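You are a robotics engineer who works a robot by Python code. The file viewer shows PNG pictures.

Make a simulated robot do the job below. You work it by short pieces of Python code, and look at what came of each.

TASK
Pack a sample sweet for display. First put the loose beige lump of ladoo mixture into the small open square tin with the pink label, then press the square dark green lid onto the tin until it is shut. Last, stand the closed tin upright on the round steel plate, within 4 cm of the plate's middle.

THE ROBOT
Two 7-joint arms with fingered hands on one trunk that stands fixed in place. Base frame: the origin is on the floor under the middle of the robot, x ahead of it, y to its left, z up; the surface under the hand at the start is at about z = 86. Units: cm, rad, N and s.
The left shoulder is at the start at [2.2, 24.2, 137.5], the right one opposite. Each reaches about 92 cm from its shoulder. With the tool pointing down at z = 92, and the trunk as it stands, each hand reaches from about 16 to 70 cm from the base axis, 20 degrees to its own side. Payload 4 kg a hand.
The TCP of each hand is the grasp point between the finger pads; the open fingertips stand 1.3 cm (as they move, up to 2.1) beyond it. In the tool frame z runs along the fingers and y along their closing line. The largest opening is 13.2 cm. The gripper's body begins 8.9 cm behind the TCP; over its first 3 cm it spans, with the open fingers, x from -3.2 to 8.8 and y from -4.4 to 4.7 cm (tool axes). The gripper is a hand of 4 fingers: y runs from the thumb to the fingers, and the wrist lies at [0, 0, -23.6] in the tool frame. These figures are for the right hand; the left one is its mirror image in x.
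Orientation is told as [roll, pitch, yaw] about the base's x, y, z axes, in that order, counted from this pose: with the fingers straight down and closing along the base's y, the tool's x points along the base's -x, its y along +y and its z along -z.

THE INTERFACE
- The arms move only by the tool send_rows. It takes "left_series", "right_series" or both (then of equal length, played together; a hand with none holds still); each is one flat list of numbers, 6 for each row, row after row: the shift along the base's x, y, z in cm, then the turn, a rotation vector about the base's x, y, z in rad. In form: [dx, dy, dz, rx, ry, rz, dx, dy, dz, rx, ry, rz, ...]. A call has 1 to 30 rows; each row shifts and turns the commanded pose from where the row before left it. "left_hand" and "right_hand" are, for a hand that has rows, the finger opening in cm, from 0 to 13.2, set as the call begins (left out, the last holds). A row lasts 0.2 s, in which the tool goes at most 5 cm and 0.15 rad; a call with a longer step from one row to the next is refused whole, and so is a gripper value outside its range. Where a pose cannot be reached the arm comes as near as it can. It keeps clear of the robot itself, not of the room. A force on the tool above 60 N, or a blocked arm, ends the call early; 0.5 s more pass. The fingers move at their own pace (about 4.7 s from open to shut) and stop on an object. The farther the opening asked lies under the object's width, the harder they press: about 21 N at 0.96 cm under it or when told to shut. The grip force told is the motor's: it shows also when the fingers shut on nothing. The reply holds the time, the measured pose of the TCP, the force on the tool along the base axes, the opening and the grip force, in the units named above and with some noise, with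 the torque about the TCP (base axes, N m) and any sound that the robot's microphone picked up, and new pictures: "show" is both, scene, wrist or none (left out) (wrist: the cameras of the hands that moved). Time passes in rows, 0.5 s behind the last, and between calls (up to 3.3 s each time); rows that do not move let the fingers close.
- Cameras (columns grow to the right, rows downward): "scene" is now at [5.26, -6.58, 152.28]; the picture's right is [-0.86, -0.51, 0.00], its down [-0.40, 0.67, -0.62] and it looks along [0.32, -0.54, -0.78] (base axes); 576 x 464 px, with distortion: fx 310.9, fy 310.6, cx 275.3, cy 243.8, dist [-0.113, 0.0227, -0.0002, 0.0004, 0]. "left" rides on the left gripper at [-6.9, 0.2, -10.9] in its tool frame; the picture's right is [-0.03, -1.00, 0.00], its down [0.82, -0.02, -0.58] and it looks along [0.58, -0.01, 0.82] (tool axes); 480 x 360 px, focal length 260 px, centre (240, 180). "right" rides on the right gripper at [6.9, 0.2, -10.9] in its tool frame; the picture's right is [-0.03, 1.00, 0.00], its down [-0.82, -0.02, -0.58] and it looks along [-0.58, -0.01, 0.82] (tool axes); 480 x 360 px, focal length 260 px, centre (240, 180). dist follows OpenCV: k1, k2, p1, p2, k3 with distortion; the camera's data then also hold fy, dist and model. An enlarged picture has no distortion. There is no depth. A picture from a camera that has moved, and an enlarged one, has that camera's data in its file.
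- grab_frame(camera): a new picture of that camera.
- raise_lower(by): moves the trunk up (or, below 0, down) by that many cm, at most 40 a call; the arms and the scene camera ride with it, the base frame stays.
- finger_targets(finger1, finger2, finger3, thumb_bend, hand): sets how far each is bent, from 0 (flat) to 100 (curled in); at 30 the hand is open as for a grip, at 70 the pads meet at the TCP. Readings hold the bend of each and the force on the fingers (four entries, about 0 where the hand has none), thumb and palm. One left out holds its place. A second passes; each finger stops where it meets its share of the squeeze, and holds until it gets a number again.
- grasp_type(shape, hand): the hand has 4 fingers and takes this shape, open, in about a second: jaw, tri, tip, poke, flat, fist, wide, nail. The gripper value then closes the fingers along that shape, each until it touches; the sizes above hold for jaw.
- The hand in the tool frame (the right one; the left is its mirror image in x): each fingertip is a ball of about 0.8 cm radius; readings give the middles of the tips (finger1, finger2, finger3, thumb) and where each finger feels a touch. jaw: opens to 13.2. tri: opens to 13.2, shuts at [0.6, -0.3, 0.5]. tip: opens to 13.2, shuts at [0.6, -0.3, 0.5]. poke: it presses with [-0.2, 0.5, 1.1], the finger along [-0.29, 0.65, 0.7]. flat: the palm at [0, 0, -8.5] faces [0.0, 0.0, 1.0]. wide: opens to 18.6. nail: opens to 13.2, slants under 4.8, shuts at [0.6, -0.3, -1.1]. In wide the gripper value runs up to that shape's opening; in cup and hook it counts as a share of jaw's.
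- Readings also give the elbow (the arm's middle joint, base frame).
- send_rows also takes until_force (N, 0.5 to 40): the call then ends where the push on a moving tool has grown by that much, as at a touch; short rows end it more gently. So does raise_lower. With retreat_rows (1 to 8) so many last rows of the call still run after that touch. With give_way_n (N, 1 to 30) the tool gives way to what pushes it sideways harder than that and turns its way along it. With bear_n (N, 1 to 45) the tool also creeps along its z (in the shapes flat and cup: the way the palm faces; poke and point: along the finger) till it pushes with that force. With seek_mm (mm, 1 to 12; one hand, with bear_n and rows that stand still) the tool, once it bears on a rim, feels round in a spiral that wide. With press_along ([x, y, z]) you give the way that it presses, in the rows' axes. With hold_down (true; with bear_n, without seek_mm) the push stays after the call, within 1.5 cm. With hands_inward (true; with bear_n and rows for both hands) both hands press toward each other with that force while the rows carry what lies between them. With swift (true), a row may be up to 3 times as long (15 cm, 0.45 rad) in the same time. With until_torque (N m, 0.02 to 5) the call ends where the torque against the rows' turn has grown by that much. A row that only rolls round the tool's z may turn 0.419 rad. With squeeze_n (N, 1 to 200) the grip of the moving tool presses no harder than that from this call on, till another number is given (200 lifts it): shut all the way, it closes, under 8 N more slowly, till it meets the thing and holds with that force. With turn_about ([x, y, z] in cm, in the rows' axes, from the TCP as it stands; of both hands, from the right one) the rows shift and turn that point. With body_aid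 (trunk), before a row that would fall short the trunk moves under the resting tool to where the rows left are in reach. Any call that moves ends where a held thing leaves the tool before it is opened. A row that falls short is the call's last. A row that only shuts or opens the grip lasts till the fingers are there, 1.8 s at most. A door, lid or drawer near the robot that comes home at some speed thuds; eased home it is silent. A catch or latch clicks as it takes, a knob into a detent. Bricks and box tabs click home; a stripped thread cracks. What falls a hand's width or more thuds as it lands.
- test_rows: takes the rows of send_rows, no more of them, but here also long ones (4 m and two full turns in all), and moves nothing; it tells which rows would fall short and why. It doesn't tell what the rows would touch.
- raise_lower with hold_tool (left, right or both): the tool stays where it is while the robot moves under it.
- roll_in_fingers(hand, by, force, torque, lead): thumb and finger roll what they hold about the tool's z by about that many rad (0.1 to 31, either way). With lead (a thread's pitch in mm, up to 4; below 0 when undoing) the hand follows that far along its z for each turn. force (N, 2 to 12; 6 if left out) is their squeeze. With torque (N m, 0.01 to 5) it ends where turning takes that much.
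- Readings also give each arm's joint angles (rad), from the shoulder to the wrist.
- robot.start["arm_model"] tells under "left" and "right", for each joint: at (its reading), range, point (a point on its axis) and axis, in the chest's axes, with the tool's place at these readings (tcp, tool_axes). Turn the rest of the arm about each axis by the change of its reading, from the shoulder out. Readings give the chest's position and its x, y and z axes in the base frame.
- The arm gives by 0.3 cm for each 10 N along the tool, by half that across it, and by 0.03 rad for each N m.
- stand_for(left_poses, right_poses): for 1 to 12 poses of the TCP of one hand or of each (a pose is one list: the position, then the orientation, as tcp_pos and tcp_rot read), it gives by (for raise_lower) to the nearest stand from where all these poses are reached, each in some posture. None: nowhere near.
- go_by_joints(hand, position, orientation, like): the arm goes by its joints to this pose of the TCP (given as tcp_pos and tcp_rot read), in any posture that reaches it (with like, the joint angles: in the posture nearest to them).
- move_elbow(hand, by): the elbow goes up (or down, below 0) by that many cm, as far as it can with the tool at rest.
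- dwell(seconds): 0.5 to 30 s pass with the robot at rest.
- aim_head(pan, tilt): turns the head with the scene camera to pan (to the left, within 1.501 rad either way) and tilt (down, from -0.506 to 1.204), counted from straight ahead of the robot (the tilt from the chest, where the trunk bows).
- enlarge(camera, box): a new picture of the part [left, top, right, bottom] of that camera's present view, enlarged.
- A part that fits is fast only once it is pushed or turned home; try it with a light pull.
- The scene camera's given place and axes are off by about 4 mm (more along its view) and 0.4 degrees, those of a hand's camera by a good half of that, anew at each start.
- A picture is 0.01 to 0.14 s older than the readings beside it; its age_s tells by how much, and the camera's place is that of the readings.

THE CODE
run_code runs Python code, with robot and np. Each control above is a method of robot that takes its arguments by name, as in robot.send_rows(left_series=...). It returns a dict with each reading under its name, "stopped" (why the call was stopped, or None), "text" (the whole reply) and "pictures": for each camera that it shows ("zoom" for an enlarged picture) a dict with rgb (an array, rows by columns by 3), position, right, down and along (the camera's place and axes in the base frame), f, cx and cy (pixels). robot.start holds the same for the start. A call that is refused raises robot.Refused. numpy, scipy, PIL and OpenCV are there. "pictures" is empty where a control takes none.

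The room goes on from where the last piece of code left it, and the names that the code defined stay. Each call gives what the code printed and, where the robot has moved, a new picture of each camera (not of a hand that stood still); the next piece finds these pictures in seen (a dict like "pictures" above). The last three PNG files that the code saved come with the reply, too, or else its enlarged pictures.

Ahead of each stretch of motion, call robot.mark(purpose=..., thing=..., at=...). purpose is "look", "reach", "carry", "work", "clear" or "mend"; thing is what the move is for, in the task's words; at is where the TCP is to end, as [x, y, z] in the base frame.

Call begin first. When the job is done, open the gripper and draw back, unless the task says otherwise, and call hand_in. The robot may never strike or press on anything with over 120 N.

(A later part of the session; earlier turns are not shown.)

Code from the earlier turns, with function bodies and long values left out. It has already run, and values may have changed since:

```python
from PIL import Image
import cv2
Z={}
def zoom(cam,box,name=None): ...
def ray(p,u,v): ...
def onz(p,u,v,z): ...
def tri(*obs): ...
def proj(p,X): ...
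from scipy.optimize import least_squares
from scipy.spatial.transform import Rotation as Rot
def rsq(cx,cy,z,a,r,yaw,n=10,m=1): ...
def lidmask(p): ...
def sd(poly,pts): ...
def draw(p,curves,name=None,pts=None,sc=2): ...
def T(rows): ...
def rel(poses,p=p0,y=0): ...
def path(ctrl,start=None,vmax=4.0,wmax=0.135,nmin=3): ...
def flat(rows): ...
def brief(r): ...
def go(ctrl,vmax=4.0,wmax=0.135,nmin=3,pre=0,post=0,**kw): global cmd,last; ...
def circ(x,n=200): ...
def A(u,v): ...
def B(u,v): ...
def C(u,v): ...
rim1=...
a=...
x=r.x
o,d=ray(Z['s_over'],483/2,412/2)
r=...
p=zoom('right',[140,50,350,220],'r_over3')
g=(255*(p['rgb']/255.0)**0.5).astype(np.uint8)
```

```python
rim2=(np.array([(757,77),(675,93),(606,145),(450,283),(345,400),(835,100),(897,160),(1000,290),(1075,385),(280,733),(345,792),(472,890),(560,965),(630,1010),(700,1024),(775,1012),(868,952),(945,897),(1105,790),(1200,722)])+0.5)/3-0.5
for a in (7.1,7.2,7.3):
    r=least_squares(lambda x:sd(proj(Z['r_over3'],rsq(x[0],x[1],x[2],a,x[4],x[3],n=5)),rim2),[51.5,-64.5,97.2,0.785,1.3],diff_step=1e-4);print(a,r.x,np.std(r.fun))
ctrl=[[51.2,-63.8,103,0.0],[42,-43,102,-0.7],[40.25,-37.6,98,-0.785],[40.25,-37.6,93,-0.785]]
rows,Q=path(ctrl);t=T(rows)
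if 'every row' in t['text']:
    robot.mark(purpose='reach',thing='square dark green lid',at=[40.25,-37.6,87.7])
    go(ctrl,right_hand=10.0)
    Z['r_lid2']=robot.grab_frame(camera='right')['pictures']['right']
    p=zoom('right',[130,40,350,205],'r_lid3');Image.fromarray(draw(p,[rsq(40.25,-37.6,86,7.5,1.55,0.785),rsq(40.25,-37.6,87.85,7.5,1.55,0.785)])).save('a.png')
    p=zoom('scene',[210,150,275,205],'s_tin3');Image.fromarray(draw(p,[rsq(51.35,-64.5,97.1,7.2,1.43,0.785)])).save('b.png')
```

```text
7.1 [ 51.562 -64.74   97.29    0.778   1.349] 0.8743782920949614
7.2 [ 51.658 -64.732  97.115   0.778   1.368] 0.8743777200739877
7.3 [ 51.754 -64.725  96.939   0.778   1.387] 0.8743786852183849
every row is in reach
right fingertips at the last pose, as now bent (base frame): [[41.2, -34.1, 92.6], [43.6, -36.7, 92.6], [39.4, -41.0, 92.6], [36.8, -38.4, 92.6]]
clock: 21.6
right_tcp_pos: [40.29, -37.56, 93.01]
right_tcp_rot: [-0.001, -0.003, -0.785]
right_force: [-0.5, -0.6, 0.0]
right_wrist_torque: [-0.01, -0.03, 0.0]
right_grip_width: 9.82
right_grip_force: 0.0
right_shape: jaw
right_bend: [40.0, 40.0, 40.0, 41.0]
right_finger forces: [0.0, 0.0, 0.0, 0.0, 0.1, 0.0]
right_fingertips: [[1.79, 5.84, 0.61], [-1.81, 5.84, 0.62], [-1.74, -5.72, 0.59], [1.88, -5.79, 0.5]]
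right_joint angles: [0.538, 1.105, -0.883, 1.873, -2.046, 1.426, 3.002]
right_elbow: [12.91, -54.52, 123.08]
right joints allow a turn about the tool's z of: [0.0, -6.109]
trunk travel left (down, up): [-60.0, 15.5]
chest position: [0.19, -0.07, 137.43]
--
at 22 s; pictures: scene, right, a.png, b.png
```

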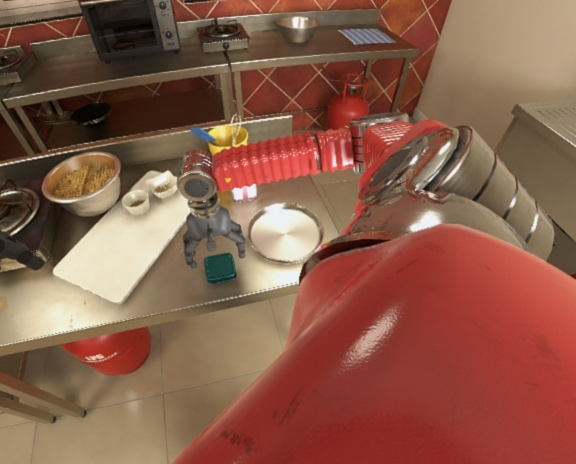

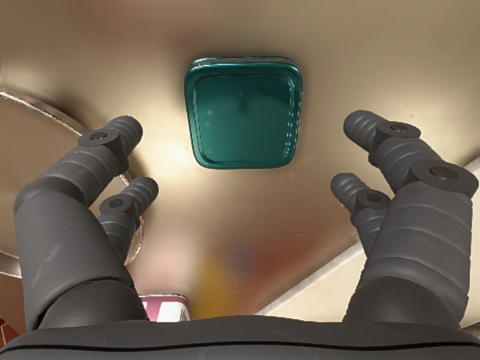

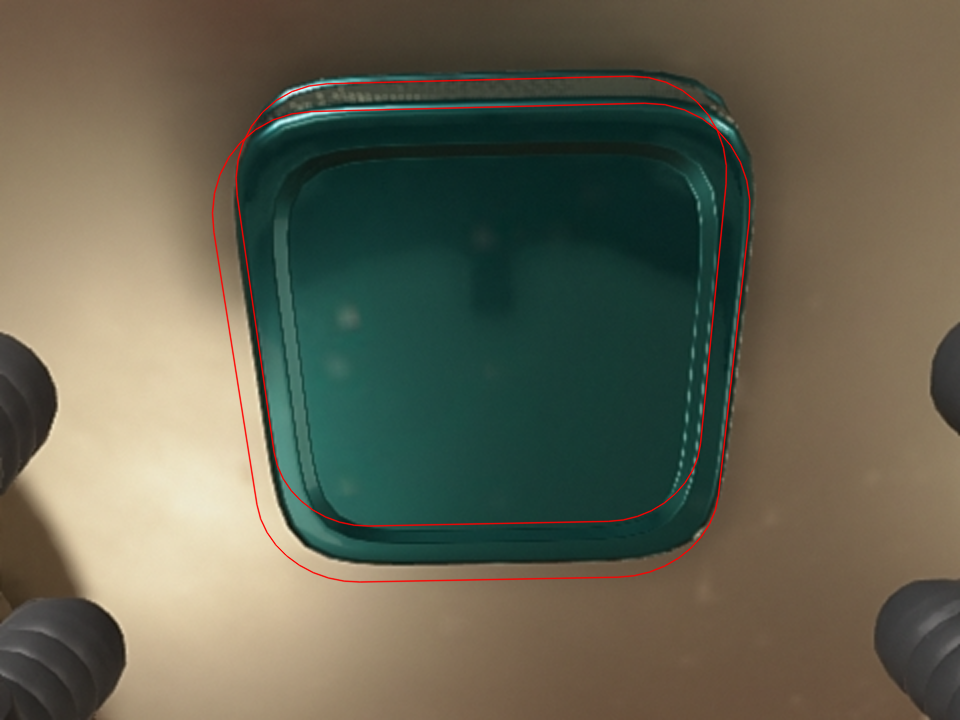

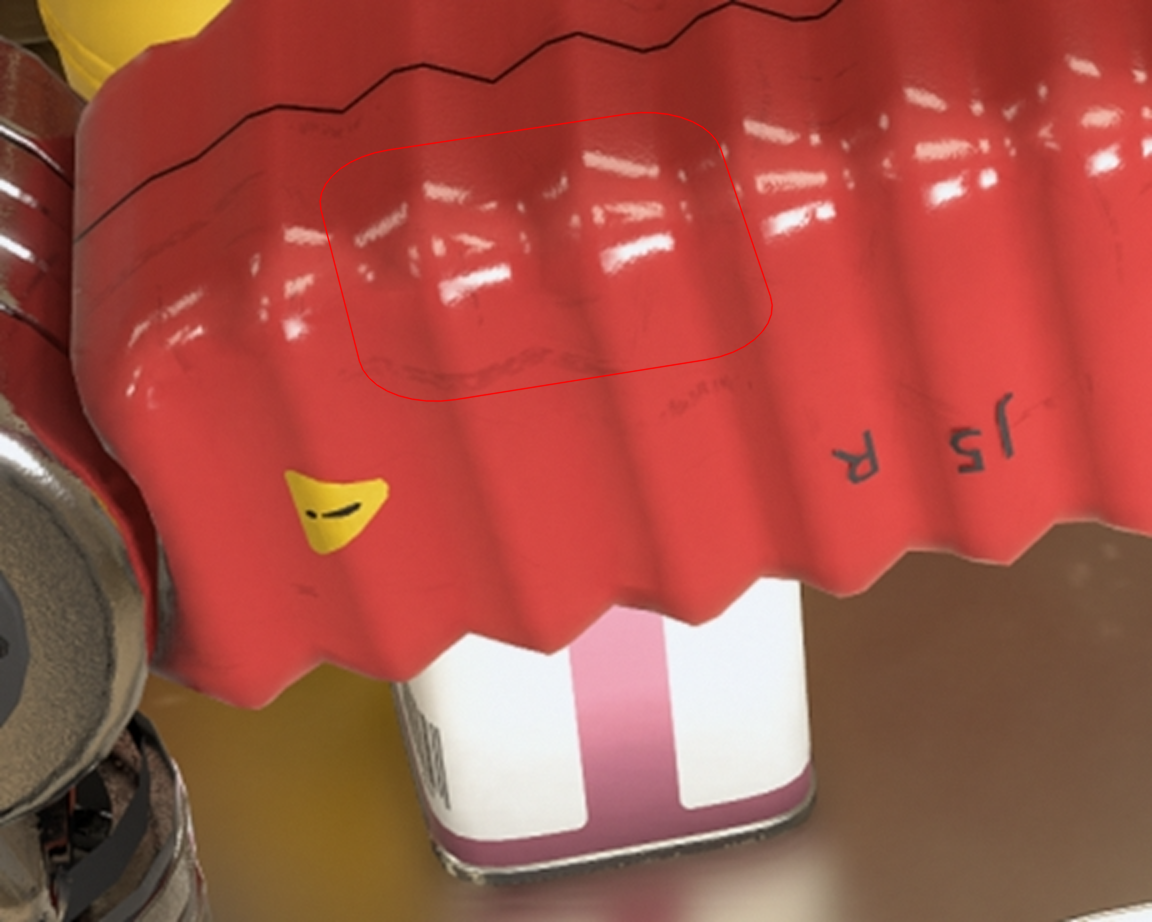

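```python
p=Z['r_lid3']
def lidmask2(p):
    im=p['rgb'].astype(int)
    m=((im[...,1]-im[...,0]>6)&(im[...,2]-im[...,0]>2)&(im[...,1]>=im[...,2]-3))
    m=cv2.morphologyEx(m.astype(np.uint8),cv2.MORPH_CLOSE,np.ones((15,15),np.uint8))
    c=max(cv2.findContours(m,cv2.RETR_EXTERNAL,cv2.CHAIN_APPROX_NONE)[0],key=cv2.contourArea)
    h=cv2.convexHull(c);mm=np.zeros_like(m);cv2.fillPoly(mm,[h],1)
    return cv2.findContours(mm,cv2.RETR_EXTERNAL,cv2.CHAIN_APPROX_NONE)[0][0][::6,0,:].astype(float)
c=lidmask2(p)
for h in (1.6,1.8,2.0):
    f=lambda x:[rsq(x[0],x[1],86.05,x[5],x[3],x[4],n=5),rsq(x[0],x[1],86+h,x[2],x[3],x[4],n=5)]
    r=least_squares(lambda x:sd(proj(p,np.vstack(f(x))),c),[40.2,-37.4,7.3,1.4,0.785,7.6],diff_step=1e-4,loss='soft_l1');print(h,r.x,np.std(r.fun))
    if h==1.8: draw(p,f(r.x),'a.png',c)
# marks on the lid top, seen from three places
print(tri((p,349/2,317/2),(Z['r_lid'],384/2,282/2)),tri((p,349/2,317/2),(Z['l_lid'],723/2,511/2)),tri((p,349/2,317/2),(Z['s_ll'],942/2,421/2)))
# recess outline
rec=np.array([(400,157),(500,155),(600,154),(288,230),(298,350),(310,460),(400,524),(500,524),(600,522),(700,230),(693,350),(680,460),(310,180),(675,175),(335,512),(655,510)])/2
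for z in (87.6,87.8):
    r=least_squares(lambda x:sd(proj(p,rsq(x[0],x[1],z,x[2],x[3],x[4],n=5)),rec),[40.2,-37.4,6,1.1,0.785],diff_step=1e-4);print(z,r.x,np.std(r.fun))
```

```text
1.6 [ 40.306 -37.392   7.304   1.419   0.783   7.498] 0.5674955906530474
1.8 [ 40.25  -37.335   7.203   1.329   0.784   7.349] 0.6792645763667879
2.0 [ 40.183 -37.268   7.116   1.268   0.783   7.159] 0.8055236200945342
(array([ 38.313, -38.531,  87.295]), [0.01, 0.01]) (array([ 38.331, -38.346,  88.285]), [0.23, 0.23]) (array([ 38.334, -38.844,  86.905]), [0.18, 0.18])
87.6 [ 40.302 -37.403   5.929   1.134   0.773] 0.9444349173326053
87.8 [ 40.242 -37.343   5.857   1.12    0.773] 0.9444360574770736
at 22 s; pictures: a.png
```

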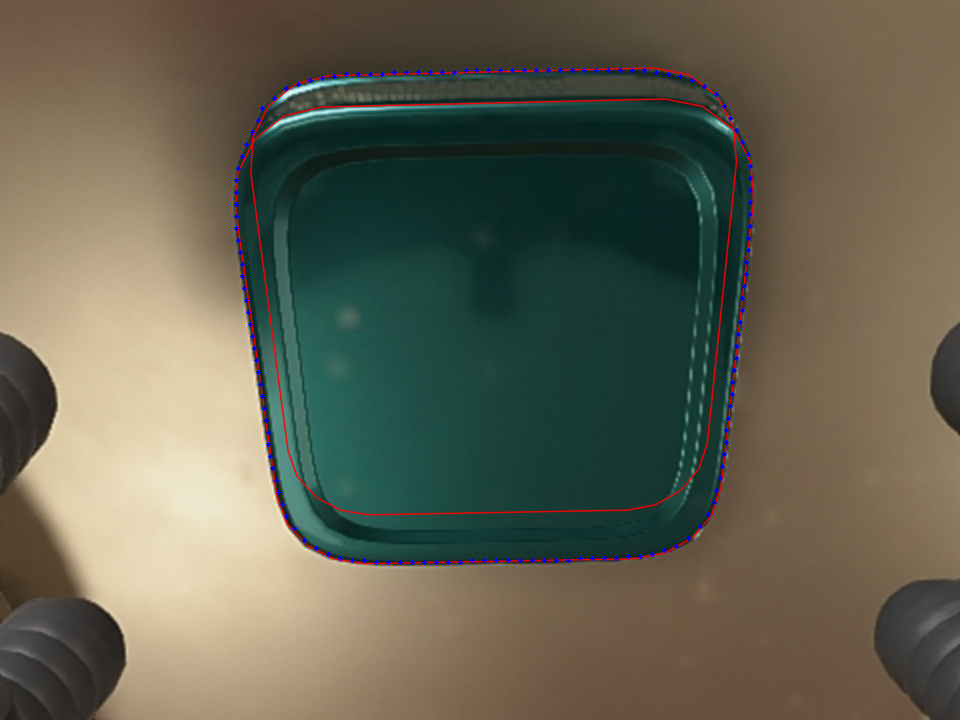

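```python
r=go([[40.28,-37.43,87.55,-0.785]],vmax=2.0,until_force=4)
if not r['stopped']:
    r=robot.send_rows(right_series=[0]*6,right_hand=6.3,squeeze_n=18);brief(r)
p=zoom('right',[110,60,370,255],'r_lid4');Image.fromarray(draw(p,[rsq(40.3,-37.4,86.05,7.5,1.42,0.783,n=5),rsq(40.3,-37.4,87.6,7.3,1.42,0.783,n=5)])).save('a.png')
p=zoom('scene',[185,240,255,296],'s_lid4');Image.fromarray(draw(p,[])).save('b.png')
p=zoom('left',[395,0,480,85],'l_lid4');Image.fromarray(draw(p,[])).save('c.png')
```

```text
clock: 24.3
right_tcp_pos: [40.36, -37.39, 87.48]
right_tcp_rot: [-0.003, 0.0, -0.782]
right_force: [-0.9, 1.0, 1.1]
right_wrist_torque: [0.01, 0.01, -0.01]
right_grip_width: 9.82
right_grip_force: 0.1
right_shape: jaw
right_bend: [40.0, 40.0, 40.0, 41.0]
right_finger forces: [0.0, 0.0, 0.0, 0.1, 0.0, 0.0]
right_fingertips: [[1.79, 5.84, 0.61], [-1.81, 5.84, 0.62], [-1.74, -5.72, 0.59], [1.88, -5.79, 0.5]]
right_joint angles: [0.487, 1.035, -0.92, 1.763, -2.121, 1.337, 2.972]
right_elbow: [13.28, -53.75, 120.41]
right joints allow a turn about the tool's z of: [0.0, -6.109]
trunk travel left (down, up): [-60.0, 15.5]
chest position: [0.19, -0.07, 137.43]
--
clock: 25.5
right_tcp_pos: [40.26, -37.46, 87.63]
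right_tcp_rot: [-0.001, -0.001, -0.784]
right_force: [0.0, 0.8, 0.8]
right_mean force: [-0.31, -0.04, 0.09]
right_wrist_torque: [0.01, -0.01, 0.0]
right_grip_width: 7.51
right_grip_force: 18.2
right_shape: jaw
right_bend: [48.0, 47.0, 47.0, 48.0]
right_finger forces: [13.9, 14.0, 15.6, 0.0, 12.3, 0.0]
right_fingertips: [[1.8, 4.47, 0.45], [-1.83, 4.49, 0.48], [-1.85, -4.64, 0.57], [1.88, -4.52, 0.6]]
right_touch: [[1.71, 4.0, 0.55], [-1.77, 4.0, 0.47], [-1.82, -4.1, 0.56], [1.69, -4.01, 0.43]]
right_joint angles: [0.487, 1.037, -0.918, 1.768, -2.121, 1.337, 2.974]
right_elbow: [13.35, -53.01, 120.65]
right joints allow a turn about the tool's z of: [0.0, -6.109]
trunk travel left (down, up): [-60.0, 15.5]
chest position: [0.18, -0.07, 137.43]
--
at 26 s; pictures: scene, right, a.png, b.png, c.png
```

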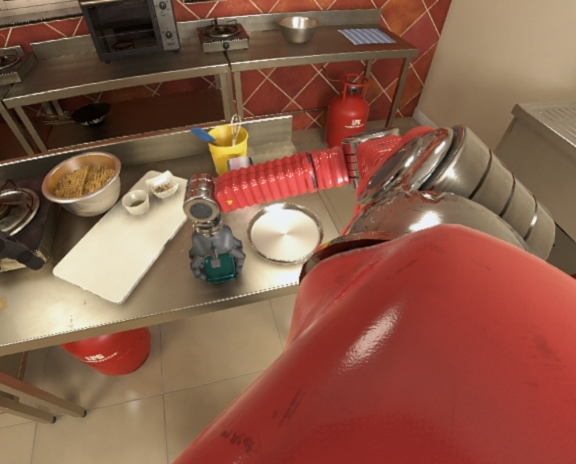

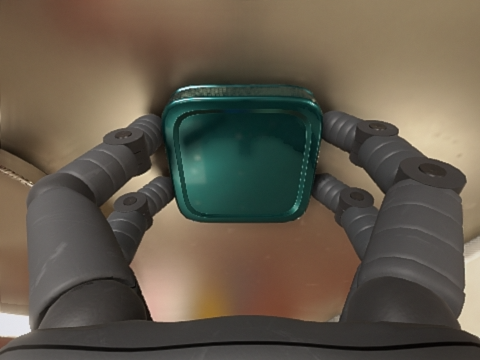

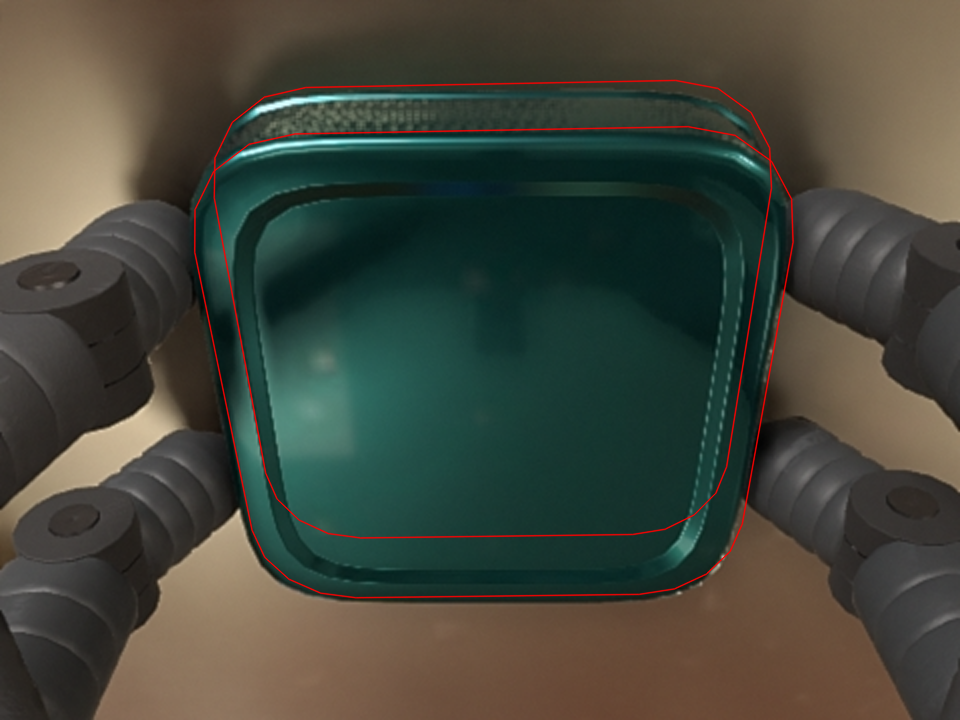

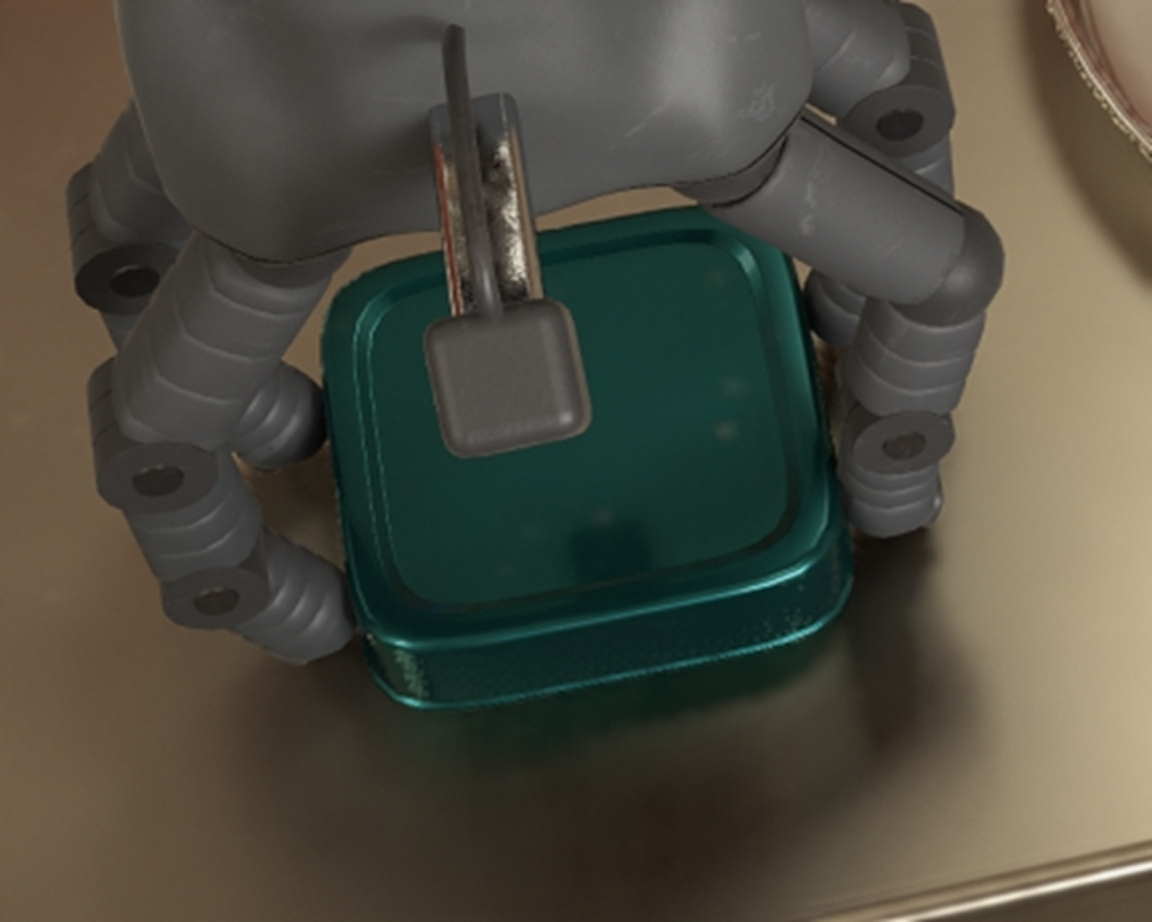

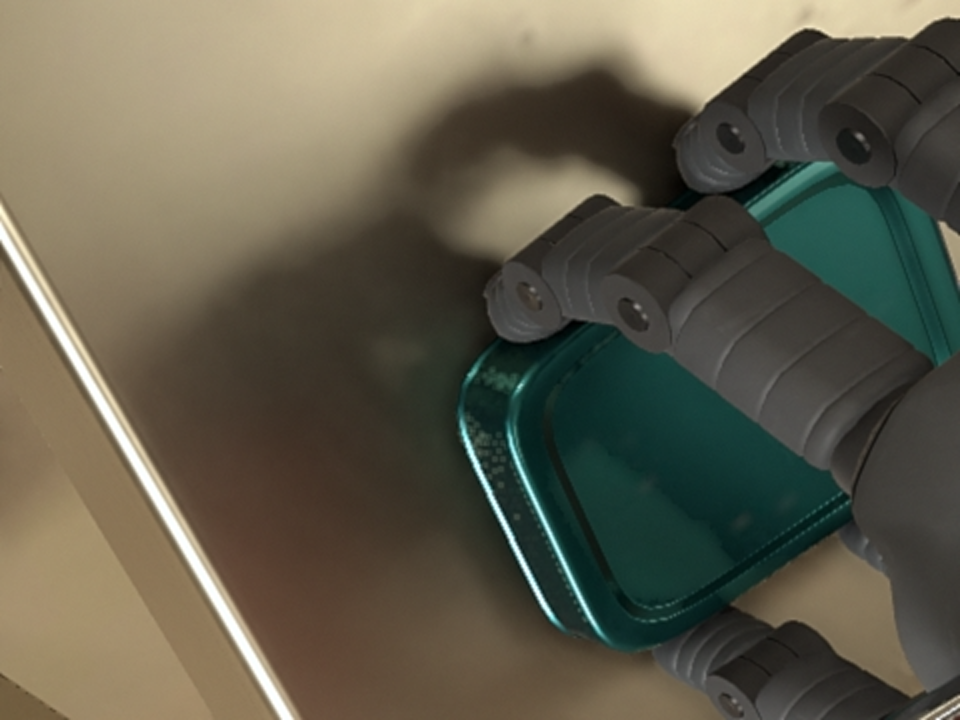

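```python
def campose(p):
    return np.array(p['position']),np.c_[p['right'],p['down'],p['along']]
def toolR(yaw): return Rot.from_euler('z',yaw).as_matrix()@np.diag([-1,1,-1])
for k,q in [('r_lump2',[50.62,-25.35,95,1.571]),('r_over',[51.35,-64.75,100.5,0.07]),('r_over2',[51.72,-64.8,98.7,0.07]),('r_over3',[51.72,-64.8,98.7,0.07]),('r_lid2',[40.25,-37.6,93,-0.785]),('r_lid3',[40.25,-37.6,93,-0.785]),('r_lid4',[40.28,-37.43,87.55,-0.785])]:
    o,R=campose(Z[k]);print(k,toolR(q[3]).T@(o-q[:3]),(toolR(q[3]).T@R)[:,2],(toolR(q[3]).T@R)[:,0])
p=Z['r_lid4']
pts=np.array([(320,95),(450,93),(600,91),(670,90),(720,100),(752,127),(270,104),(235,127),(195,205),(200,280),(218,380),(238,490),(255,555),(290,590),(350,602),(500,602),(630,601),(690,590),(728,555),(748,490),(768,380),(786,260),(789,205)])/2
f=lambda x:[rsq(x[0],x[1],86.05,x[5],x[3],x[4],n=5),rsq(x[0],x[1],87.6,x[2],x[3],x[4],n=5)]
r=least_squares(lambda x:sd(proj(p,np.vstack(f(x))),pts),[40.3,-37.4,7.3,1.4,0.785,7.5],diff_step=1e-4,loss='soft_l1');print(r.x,np.std(r.fun))
o,R=campose(p);lid_cam=[(M-o)@R for M in f(r.x)]
robot.mark(purpose='carry',thing='square dark green lid',at=[51.6,-64.62,98.7])
r=go([[40.28,-37.43,96,-0.785],[42,-42,103,-0.785],[51.6,-64.62,104,-0.785],[51.6,-64.62,101.3,-0.785]],vmax=3.5)
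p=zoom('right',[140,30,350,188],'r_al');Image.fromarray(draw(p,[rsq(51.66,-64.62,97.12,7.2,1.4,0.78,n=5)],sc=3)).save('a.png')
p=zoom('scene',[205,135,275,195],'s_al');Image.fromarray(draw(p,[])).save('b.png')
```

```text
r_lump2 [  6.98    0.291 -11.03 ] [-0.578 -0.012  0.816] [-0.026  1.    -0.004]
r_over [  6.953   0.197 -10.97 ] [-0.576 -0.013  0.817] [-0.025  1.    -0.002]
r_over2 [  6.986   0.019 -11.05 ] [-0.577 -0.016  0.817] [-0.028  1.     0.   ]
r_over3 [  6.986   0.019 -11.05 ] [-0.577 -0.016  0.817] [-0.028  1.     0.   ]
r_lid2 [  6.972   0.144 -10.92 ] [-0.578 -0.015  0.816] [-0.024  1.     0.001]
r_lid3 [  6.972   0.144 -10.92 ] [-0.578 -0.015  0.816] [-0.024  1.     0.001]
r_lid4 [  7.05    0.038 -10.98 ] [-0.578 -0.015  0.816] [-0.022  1.     0.003]
[ 40.375 -37.512   7.346   1.375   0.778   7.513] 0.7029061062752449
clock: 28.7
right_tcp_pos: [51.6, -64.7, 101.43]
right_tcp_rot: [0.001, 0.002, -0.784]
right_force: [0.3, -0.2, -0.6]
right_wrist_torque: [0.03, -0.03, 0.0]
right_grip_width: 7.5
right_grip_force: 17.7
right_shape: jaw
right_bend: [48.0, 47.0, 47.0, 48.0]
right_finger forces: [14.2, 14.3, 15.8, 0.1, 12.6, 0.1]
right_fingertips: [[1.8, 4.47, 0.45], [-1.83, 4.49, 0.48], [-1.85, -4.64, 0.57], [1.98, -4.53, 0.44]]
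right_touch: [[1.65, 3.98, 0.43], [-1.77, 4.03, 0.56], [-1.82, -4.09, 0.5], [1.73, -4.04, 0.58]]
right_joint angles: [0.979, 0.983, -0.777, 0.812, -1.99, 1.546, 2.058]
right_elbow: [21.11, -52.43, 127.1]
right joints allow a turn about the tool's z of: [0.873, -5.061]
trunk travel left (down, up): [-60.0, 15.5]
chest position: [0.2, -0.08, 137.43]
--
at 29 s; pictures: scene, right, a.png, b.png
```

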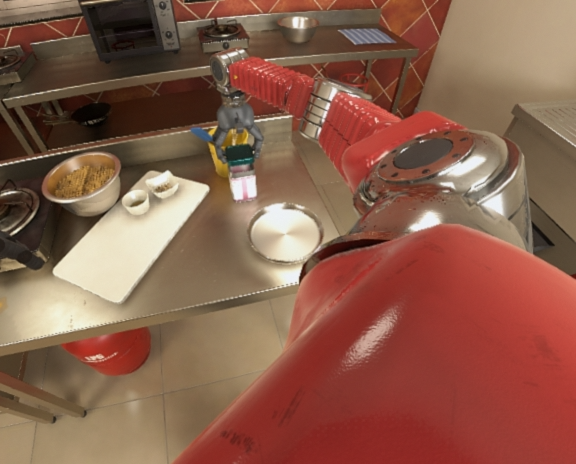

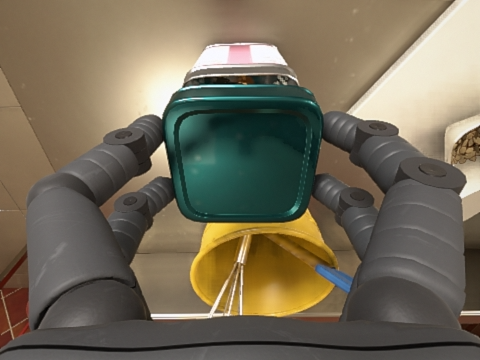

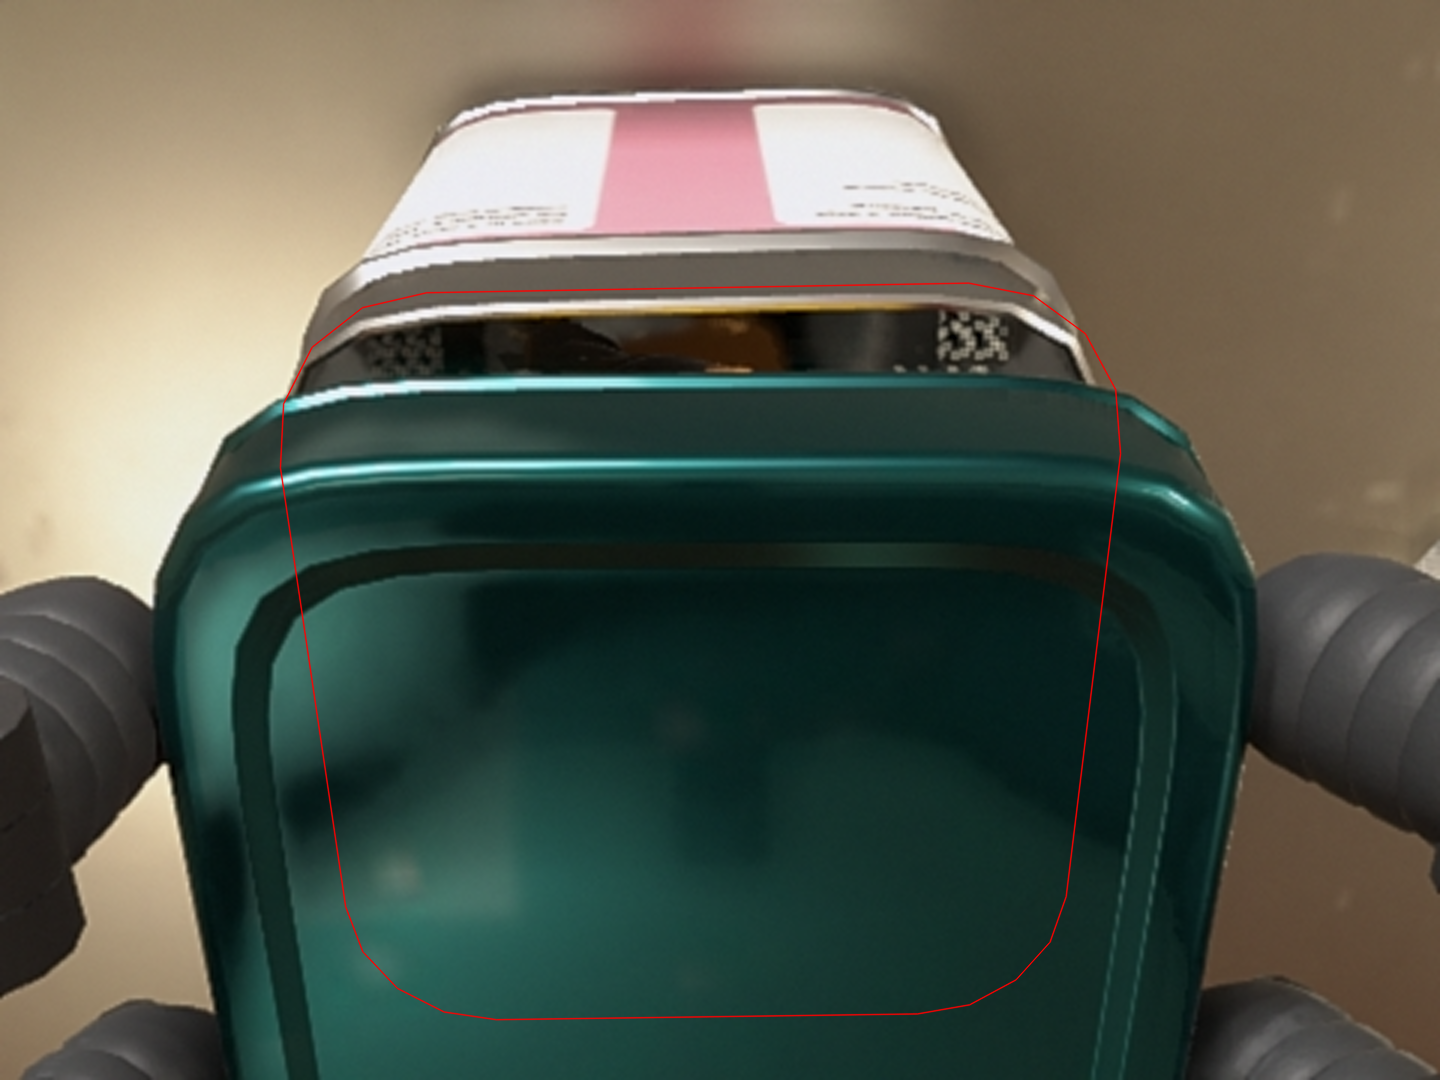

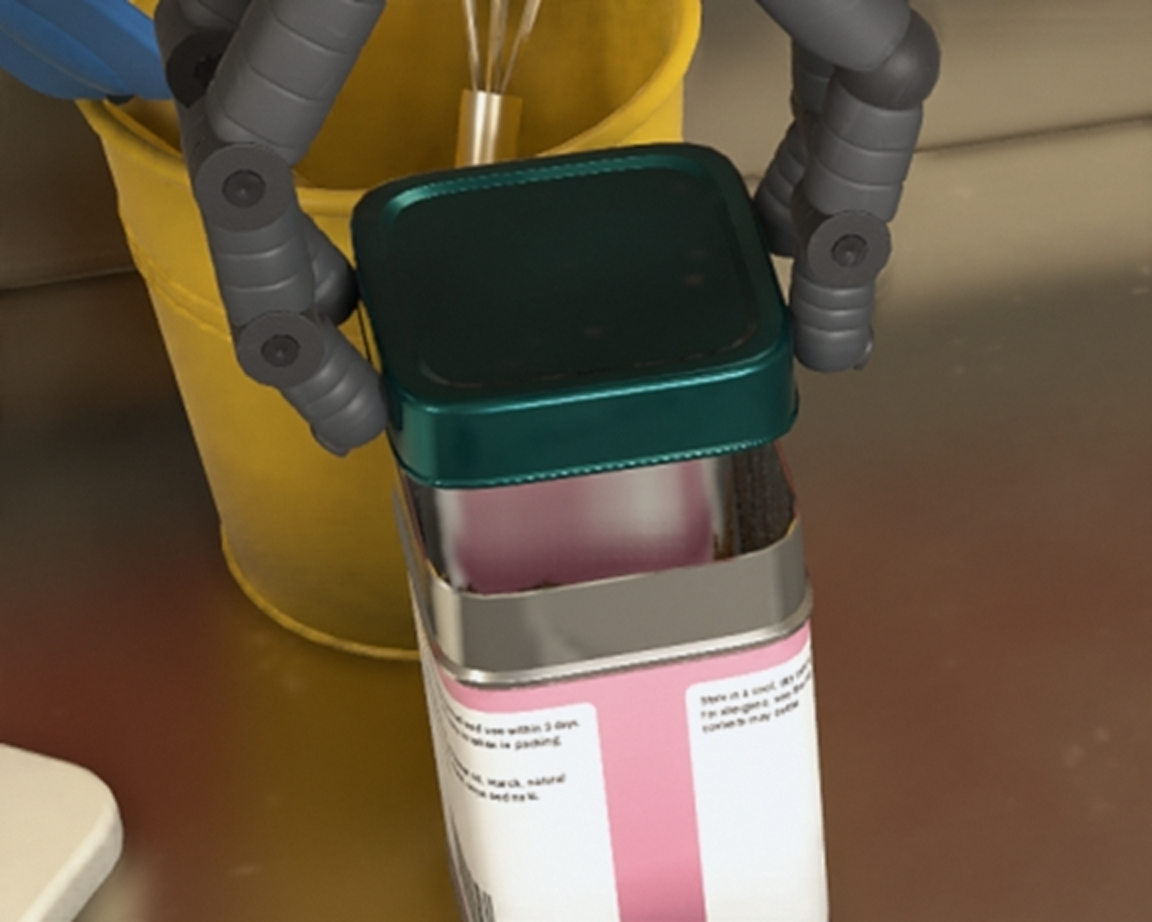

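```python
p=Z['r_al']
rim3=(np.array([(298,372),(330,342),(380,320),(440,311),(560,307),(700,302),(850,297),(950,294),(1015,306),(1065,335),(1092,382)])+.5)/3-.5
lb=(np.array([(225,438),(280,400),(330,388),(400,380),(600,375),(800,374),(1030,374),(1120,393),(1188,434)])+.5)/3-.5
o,R=campose(p);L=[M@R.T+o for M in lid_cam];print('lid model',L[0].mean(0),o)
U=np.array([[.7071,-.7071],[.7071,.7071]])
cur=[]
for z in (97.2,97.0,96.8,96.6):
    r=least_squares(lambda x:sd(proj(p,rsq(x[0],x[1],z,x[2],1.37,x[3],n=5)),rim3),[51.6,-64.7,7.1,0.785],diff_step=1e-4);print('rim',z,r.x,U@r.x[:2],np.std(r.fun))
cur.append(rsq(r.x[0],r.x[1],z,r.x[2],1.37,r.x[3],n=5))
z=L[0][:,2].mean()
r=least_squares(lambda x:sd(proj(p,rsq(x[0],x[1],z,x[2],1.55,x[3],n=5)),lb),[51.6,-64.7,7.5,0.785],diff_step=1e-4);print('lid',z,r.x,U@r.x[:2],U@L[0].mean(0)[:2],np.std(r.fun))
draw(p,cur+L,'a.png',sc=3)
p=Z['s_al']
srim=(np.array([(405,492),(427,560),(440,582),(468,594),(520,591),(620,577),(720,561),(770,546),(797,520),(797,495),(780,445)])+.5)/2-.5
slid=(np.array([(397,460),(410,478),(440,489),(480,489),(600,472),(720,453),(770,443),(795,425),(800,405)])+.5)/2-.5
r=least_squares(lambda x:sd(proj(p,rsq(x[0],x[1],96.9,x[2],1.37,x[3],n=5)),srim),[51.6,-64.7,7.1,0.785],diff_step=1e-4);print('s rim',r.x,U@r.x[:2],np.std(r.fun));c1=rsq(r.x[0],r.x[1],96.9,r.x[2],1.37,r.x[3],n=5)
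for z in (99.6,99.8,100.0):
    r=least_squares(lambda x:sd(proj(p,rsq(x[0],x[1],z,x[2],1.55,x[3],n=5)),slid),[51.6,-64.7,7.5,0.785],diff_step=1e-4);print('s lid',z,r.x,U@r.x[:2],np.std(r.fun))
draw(p,[c1,rsq(r.x[0],r.x[1],z,r.x[2],1.55,r.x[3],n=5)],'b.png');
```

```text
lid model [ 51.777 -64.705  99.842] [ 46.75 -59.68 112.36]
rim 97.2 [ 51.664 -64.72    7.152   0.795] [82.296 -9.232] 0.3003667374024421
rim 97.0 [ 51.723 -64.78    7.227   0.795] [82.379 -9.233] 0.28881849319832514
rim 96.8 [ 51.781 -64.84    7.301   0.795] [82.463 -9.234] 0.2830793781356854
rim 96.6 [ 51.839 -64.9     7.376   0.795] [82.546 -9.235] 0.2830442916148368
lid 99.84152859035586 [ 51.843 -64.796   7.752   0.769] [82.475 -9.159] [82.365 -9.141] 0.6095519568365704
s rim [ 51.502 -64.81    7.236   0.8  ] [82.245 -9.41 ] 0.6257762423409494
s lid 99.6 [ 51.447 -64.666   7.747   0.779] [82.103 -9.347] 0.8233235022485084
s lid 99.8 [ 51.272 -64.446   7.721   0.779] [81.824 -9.315] 0.835938763080033
s lid 100.0 [ 51.098 -64.226   7.695   0.779] [81.545 -9.283] 0.8487161606626971
at 29 s; pictures: a.png, b.png
```

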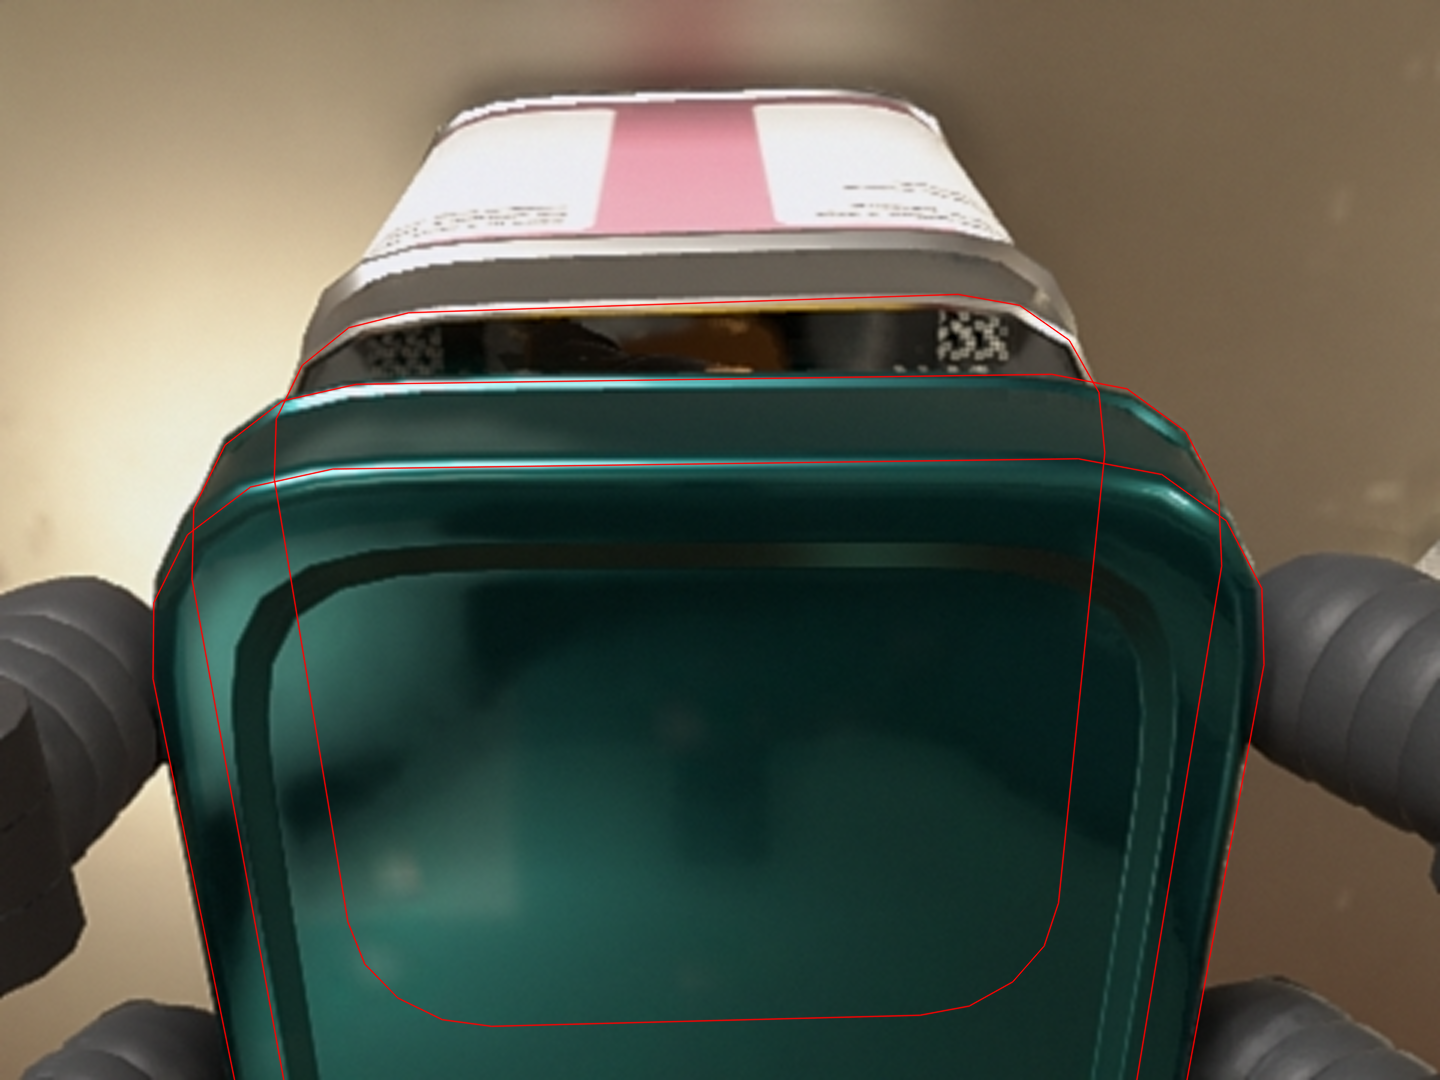

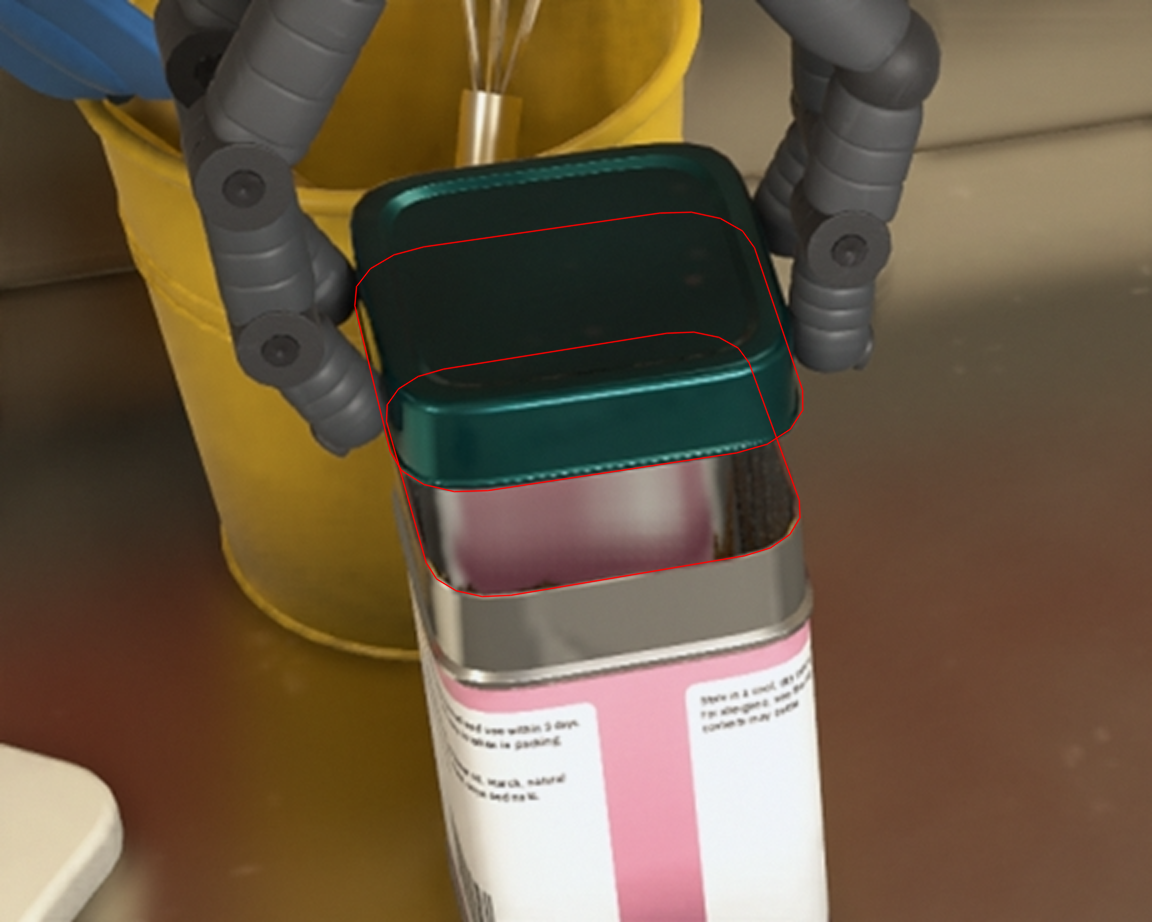

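```python
robot.mark(purpose='work',thing='square dark green lid',at=[51.53,-64.66,96.9])
rows=[[-0.03,-0.02,-0.4,0,0,0.008],[-0.03,-0.02,-0.5,0,0,0.008],[-0.01,0,-0.5,0,0,0.004],[0,0,-0.5,0,0,0],[0,0,-0.4,0,0,0]]+[[0,0,-0.2,0,0,0]]*12
r=robot.send_rows(right_series=flat(rows),until_force=7);brief(r)
p=zoom('right',[140,30,350,188],'r_al2');Image.fromarray(draw(p,[],sc=2)).save('a.png')
p=zoom('scene',[205,145,275,205],'s_al2');Image.fromarray(draw(p,[])).save('b.png')
```

```text
clock: 31.3
right_tcp_pos: [51.54, -64.71, 98.57]
right_tcp_rot: [-0.004, 0.0, -0.768]
right_force: [0.2, 0.4, -0.4]
right_wrist_torque: [-0.02, -0.01, -0.01]
right_grip_width: 7.44
right_grip_force: 17.7
right_shape: jaw
right_bend: [48.0, 47.0, 47.0, 48.0]
right_finger forces: [15.3, 13.9, 16.3, 0.0, 13.1, 0.0]
right_fingertips: [[1.8, 4.47, 0.45], [-1.83, 4.49, 0.48], [-1.85, -4.64, 0.57], [1.98, -4.53, 0.44]]
right_touch: [[1.72, 3.95, 0.48], [-1.79, 4.01, 0.53], [-1.8, -4.07, 0.52], [1.71, -3.96, 0.45]]
right_joint angles: [0.956, 0.951, -0.787, 0.756, -1.991, 1.491, 2.021]
right_elbow: [21.78, -51.99, 126.15]
right joints allow a turn about the tool's z of: [1.047, -5.061]
trunk travel left (down, up): [-60.1, 15.4]
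chest position: [0.18, -0.05, 137.42]
stopped in row 10 (right hand): the force on the tool changed by as much as was asked; the commanded pose now lies on the row's line, as far along as the tool got
--
at 31 s; pictures: scene, right, a.png, b.png
```

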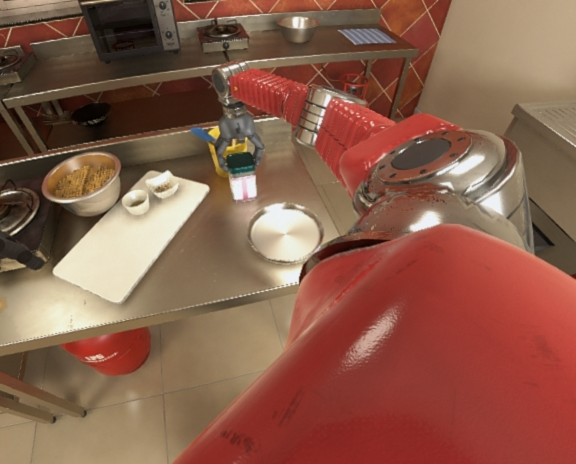

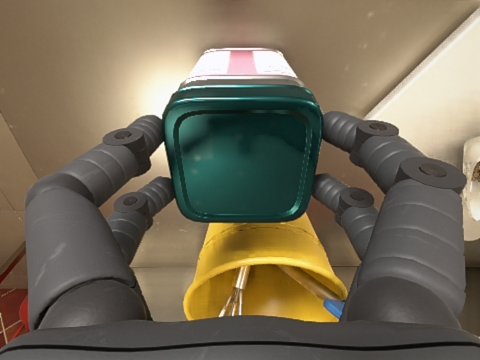

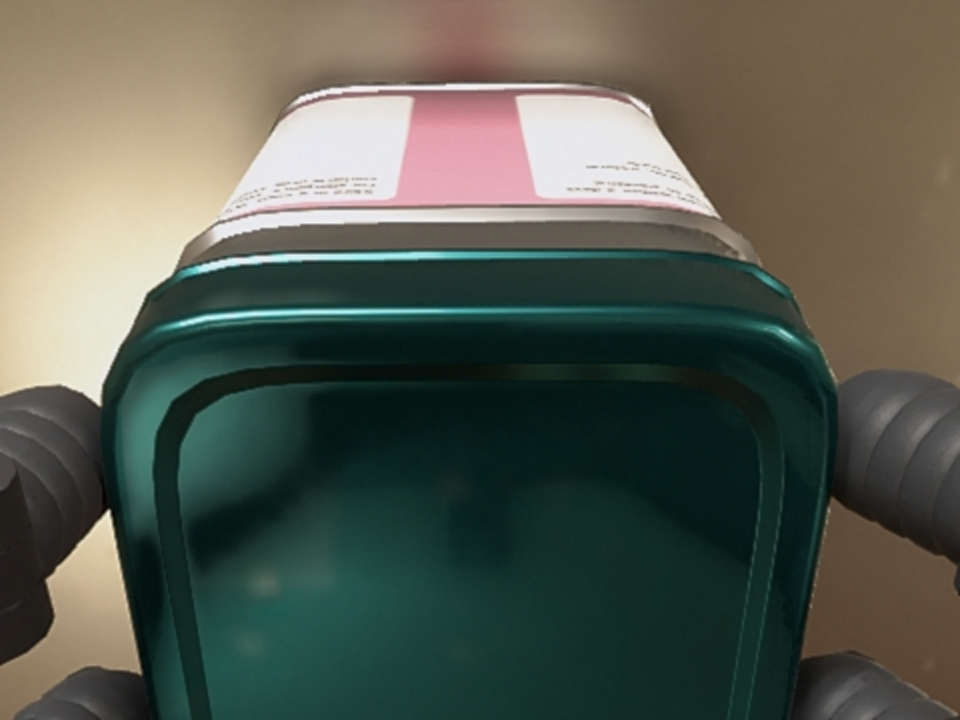

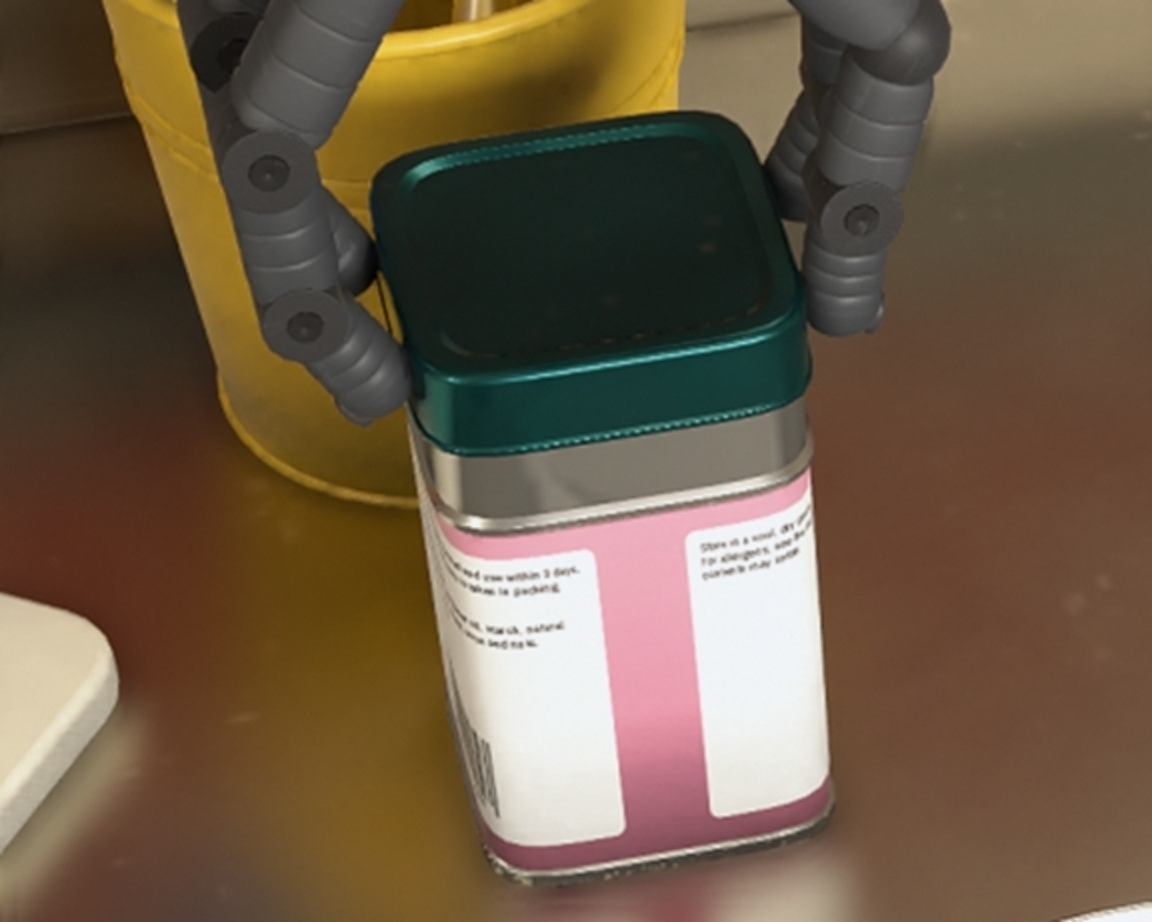

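```python
r=robot.send_rows(right_series=[0]*6*6,bear_n=16,hold_down=True);brief(r)
p=zoom('right',[140,30,350,188],'r_al3');Image.fromarray(draw(p,[],sc=2)).save('a.png')
p=zoom('scene',[205,145,275,205],'s_al3');Image.fromarray(draw(p,[])).save('b.png')
```

```text
clock: 32.7
right_tcp_pos: [51.57, -64.54, 97.21]
right_tcp_rot: [-0.003, -0.004, -0.769]
right_force: [-2.2, -0.4, 15.3]
right_mean force: [-0.7, -0.24, 7.84]
right_still pressing with: 16
right_wrist_torque: [-0.09, 0.13, 0.01]
right_grip_width: 7.41
right_grip_force: 18.3
right_shape: jaw
right_bend: [48.0, 48.0, 47.0, 48.0]
right_finger forces: [15.1, 14.7, 17.4, 0.1, 13.4, 0.0]
right_fingertips: [[1.8, 4.47, 0.45], [-1.83, 4.49, 0.48], [-1.85, -4.64, 0.57], [1.98, -4.53, 0.44]]
right_touch: [[1.66, 3.99, 0.45], [-1.78, 4.01, 0.58], [-1.8, -4.15, 0.46], [1.78, -3.99, 0.53]]
right_joint angles: [0.953, 0.927, -0.792, 0.707, -1.998, 1.456, 2.0]
right_elbow: [22.19, -51.26, 125.9]
right joints allow a turn about the tool's z of: [1.047, -4.887]
trunk travel left (down, up): [-60.1, 15.4]
chest position: [0.2, 0.13, 137.45]
heard: snap
--
at 33 s; pictures: scene, right, a.png, b.png
```

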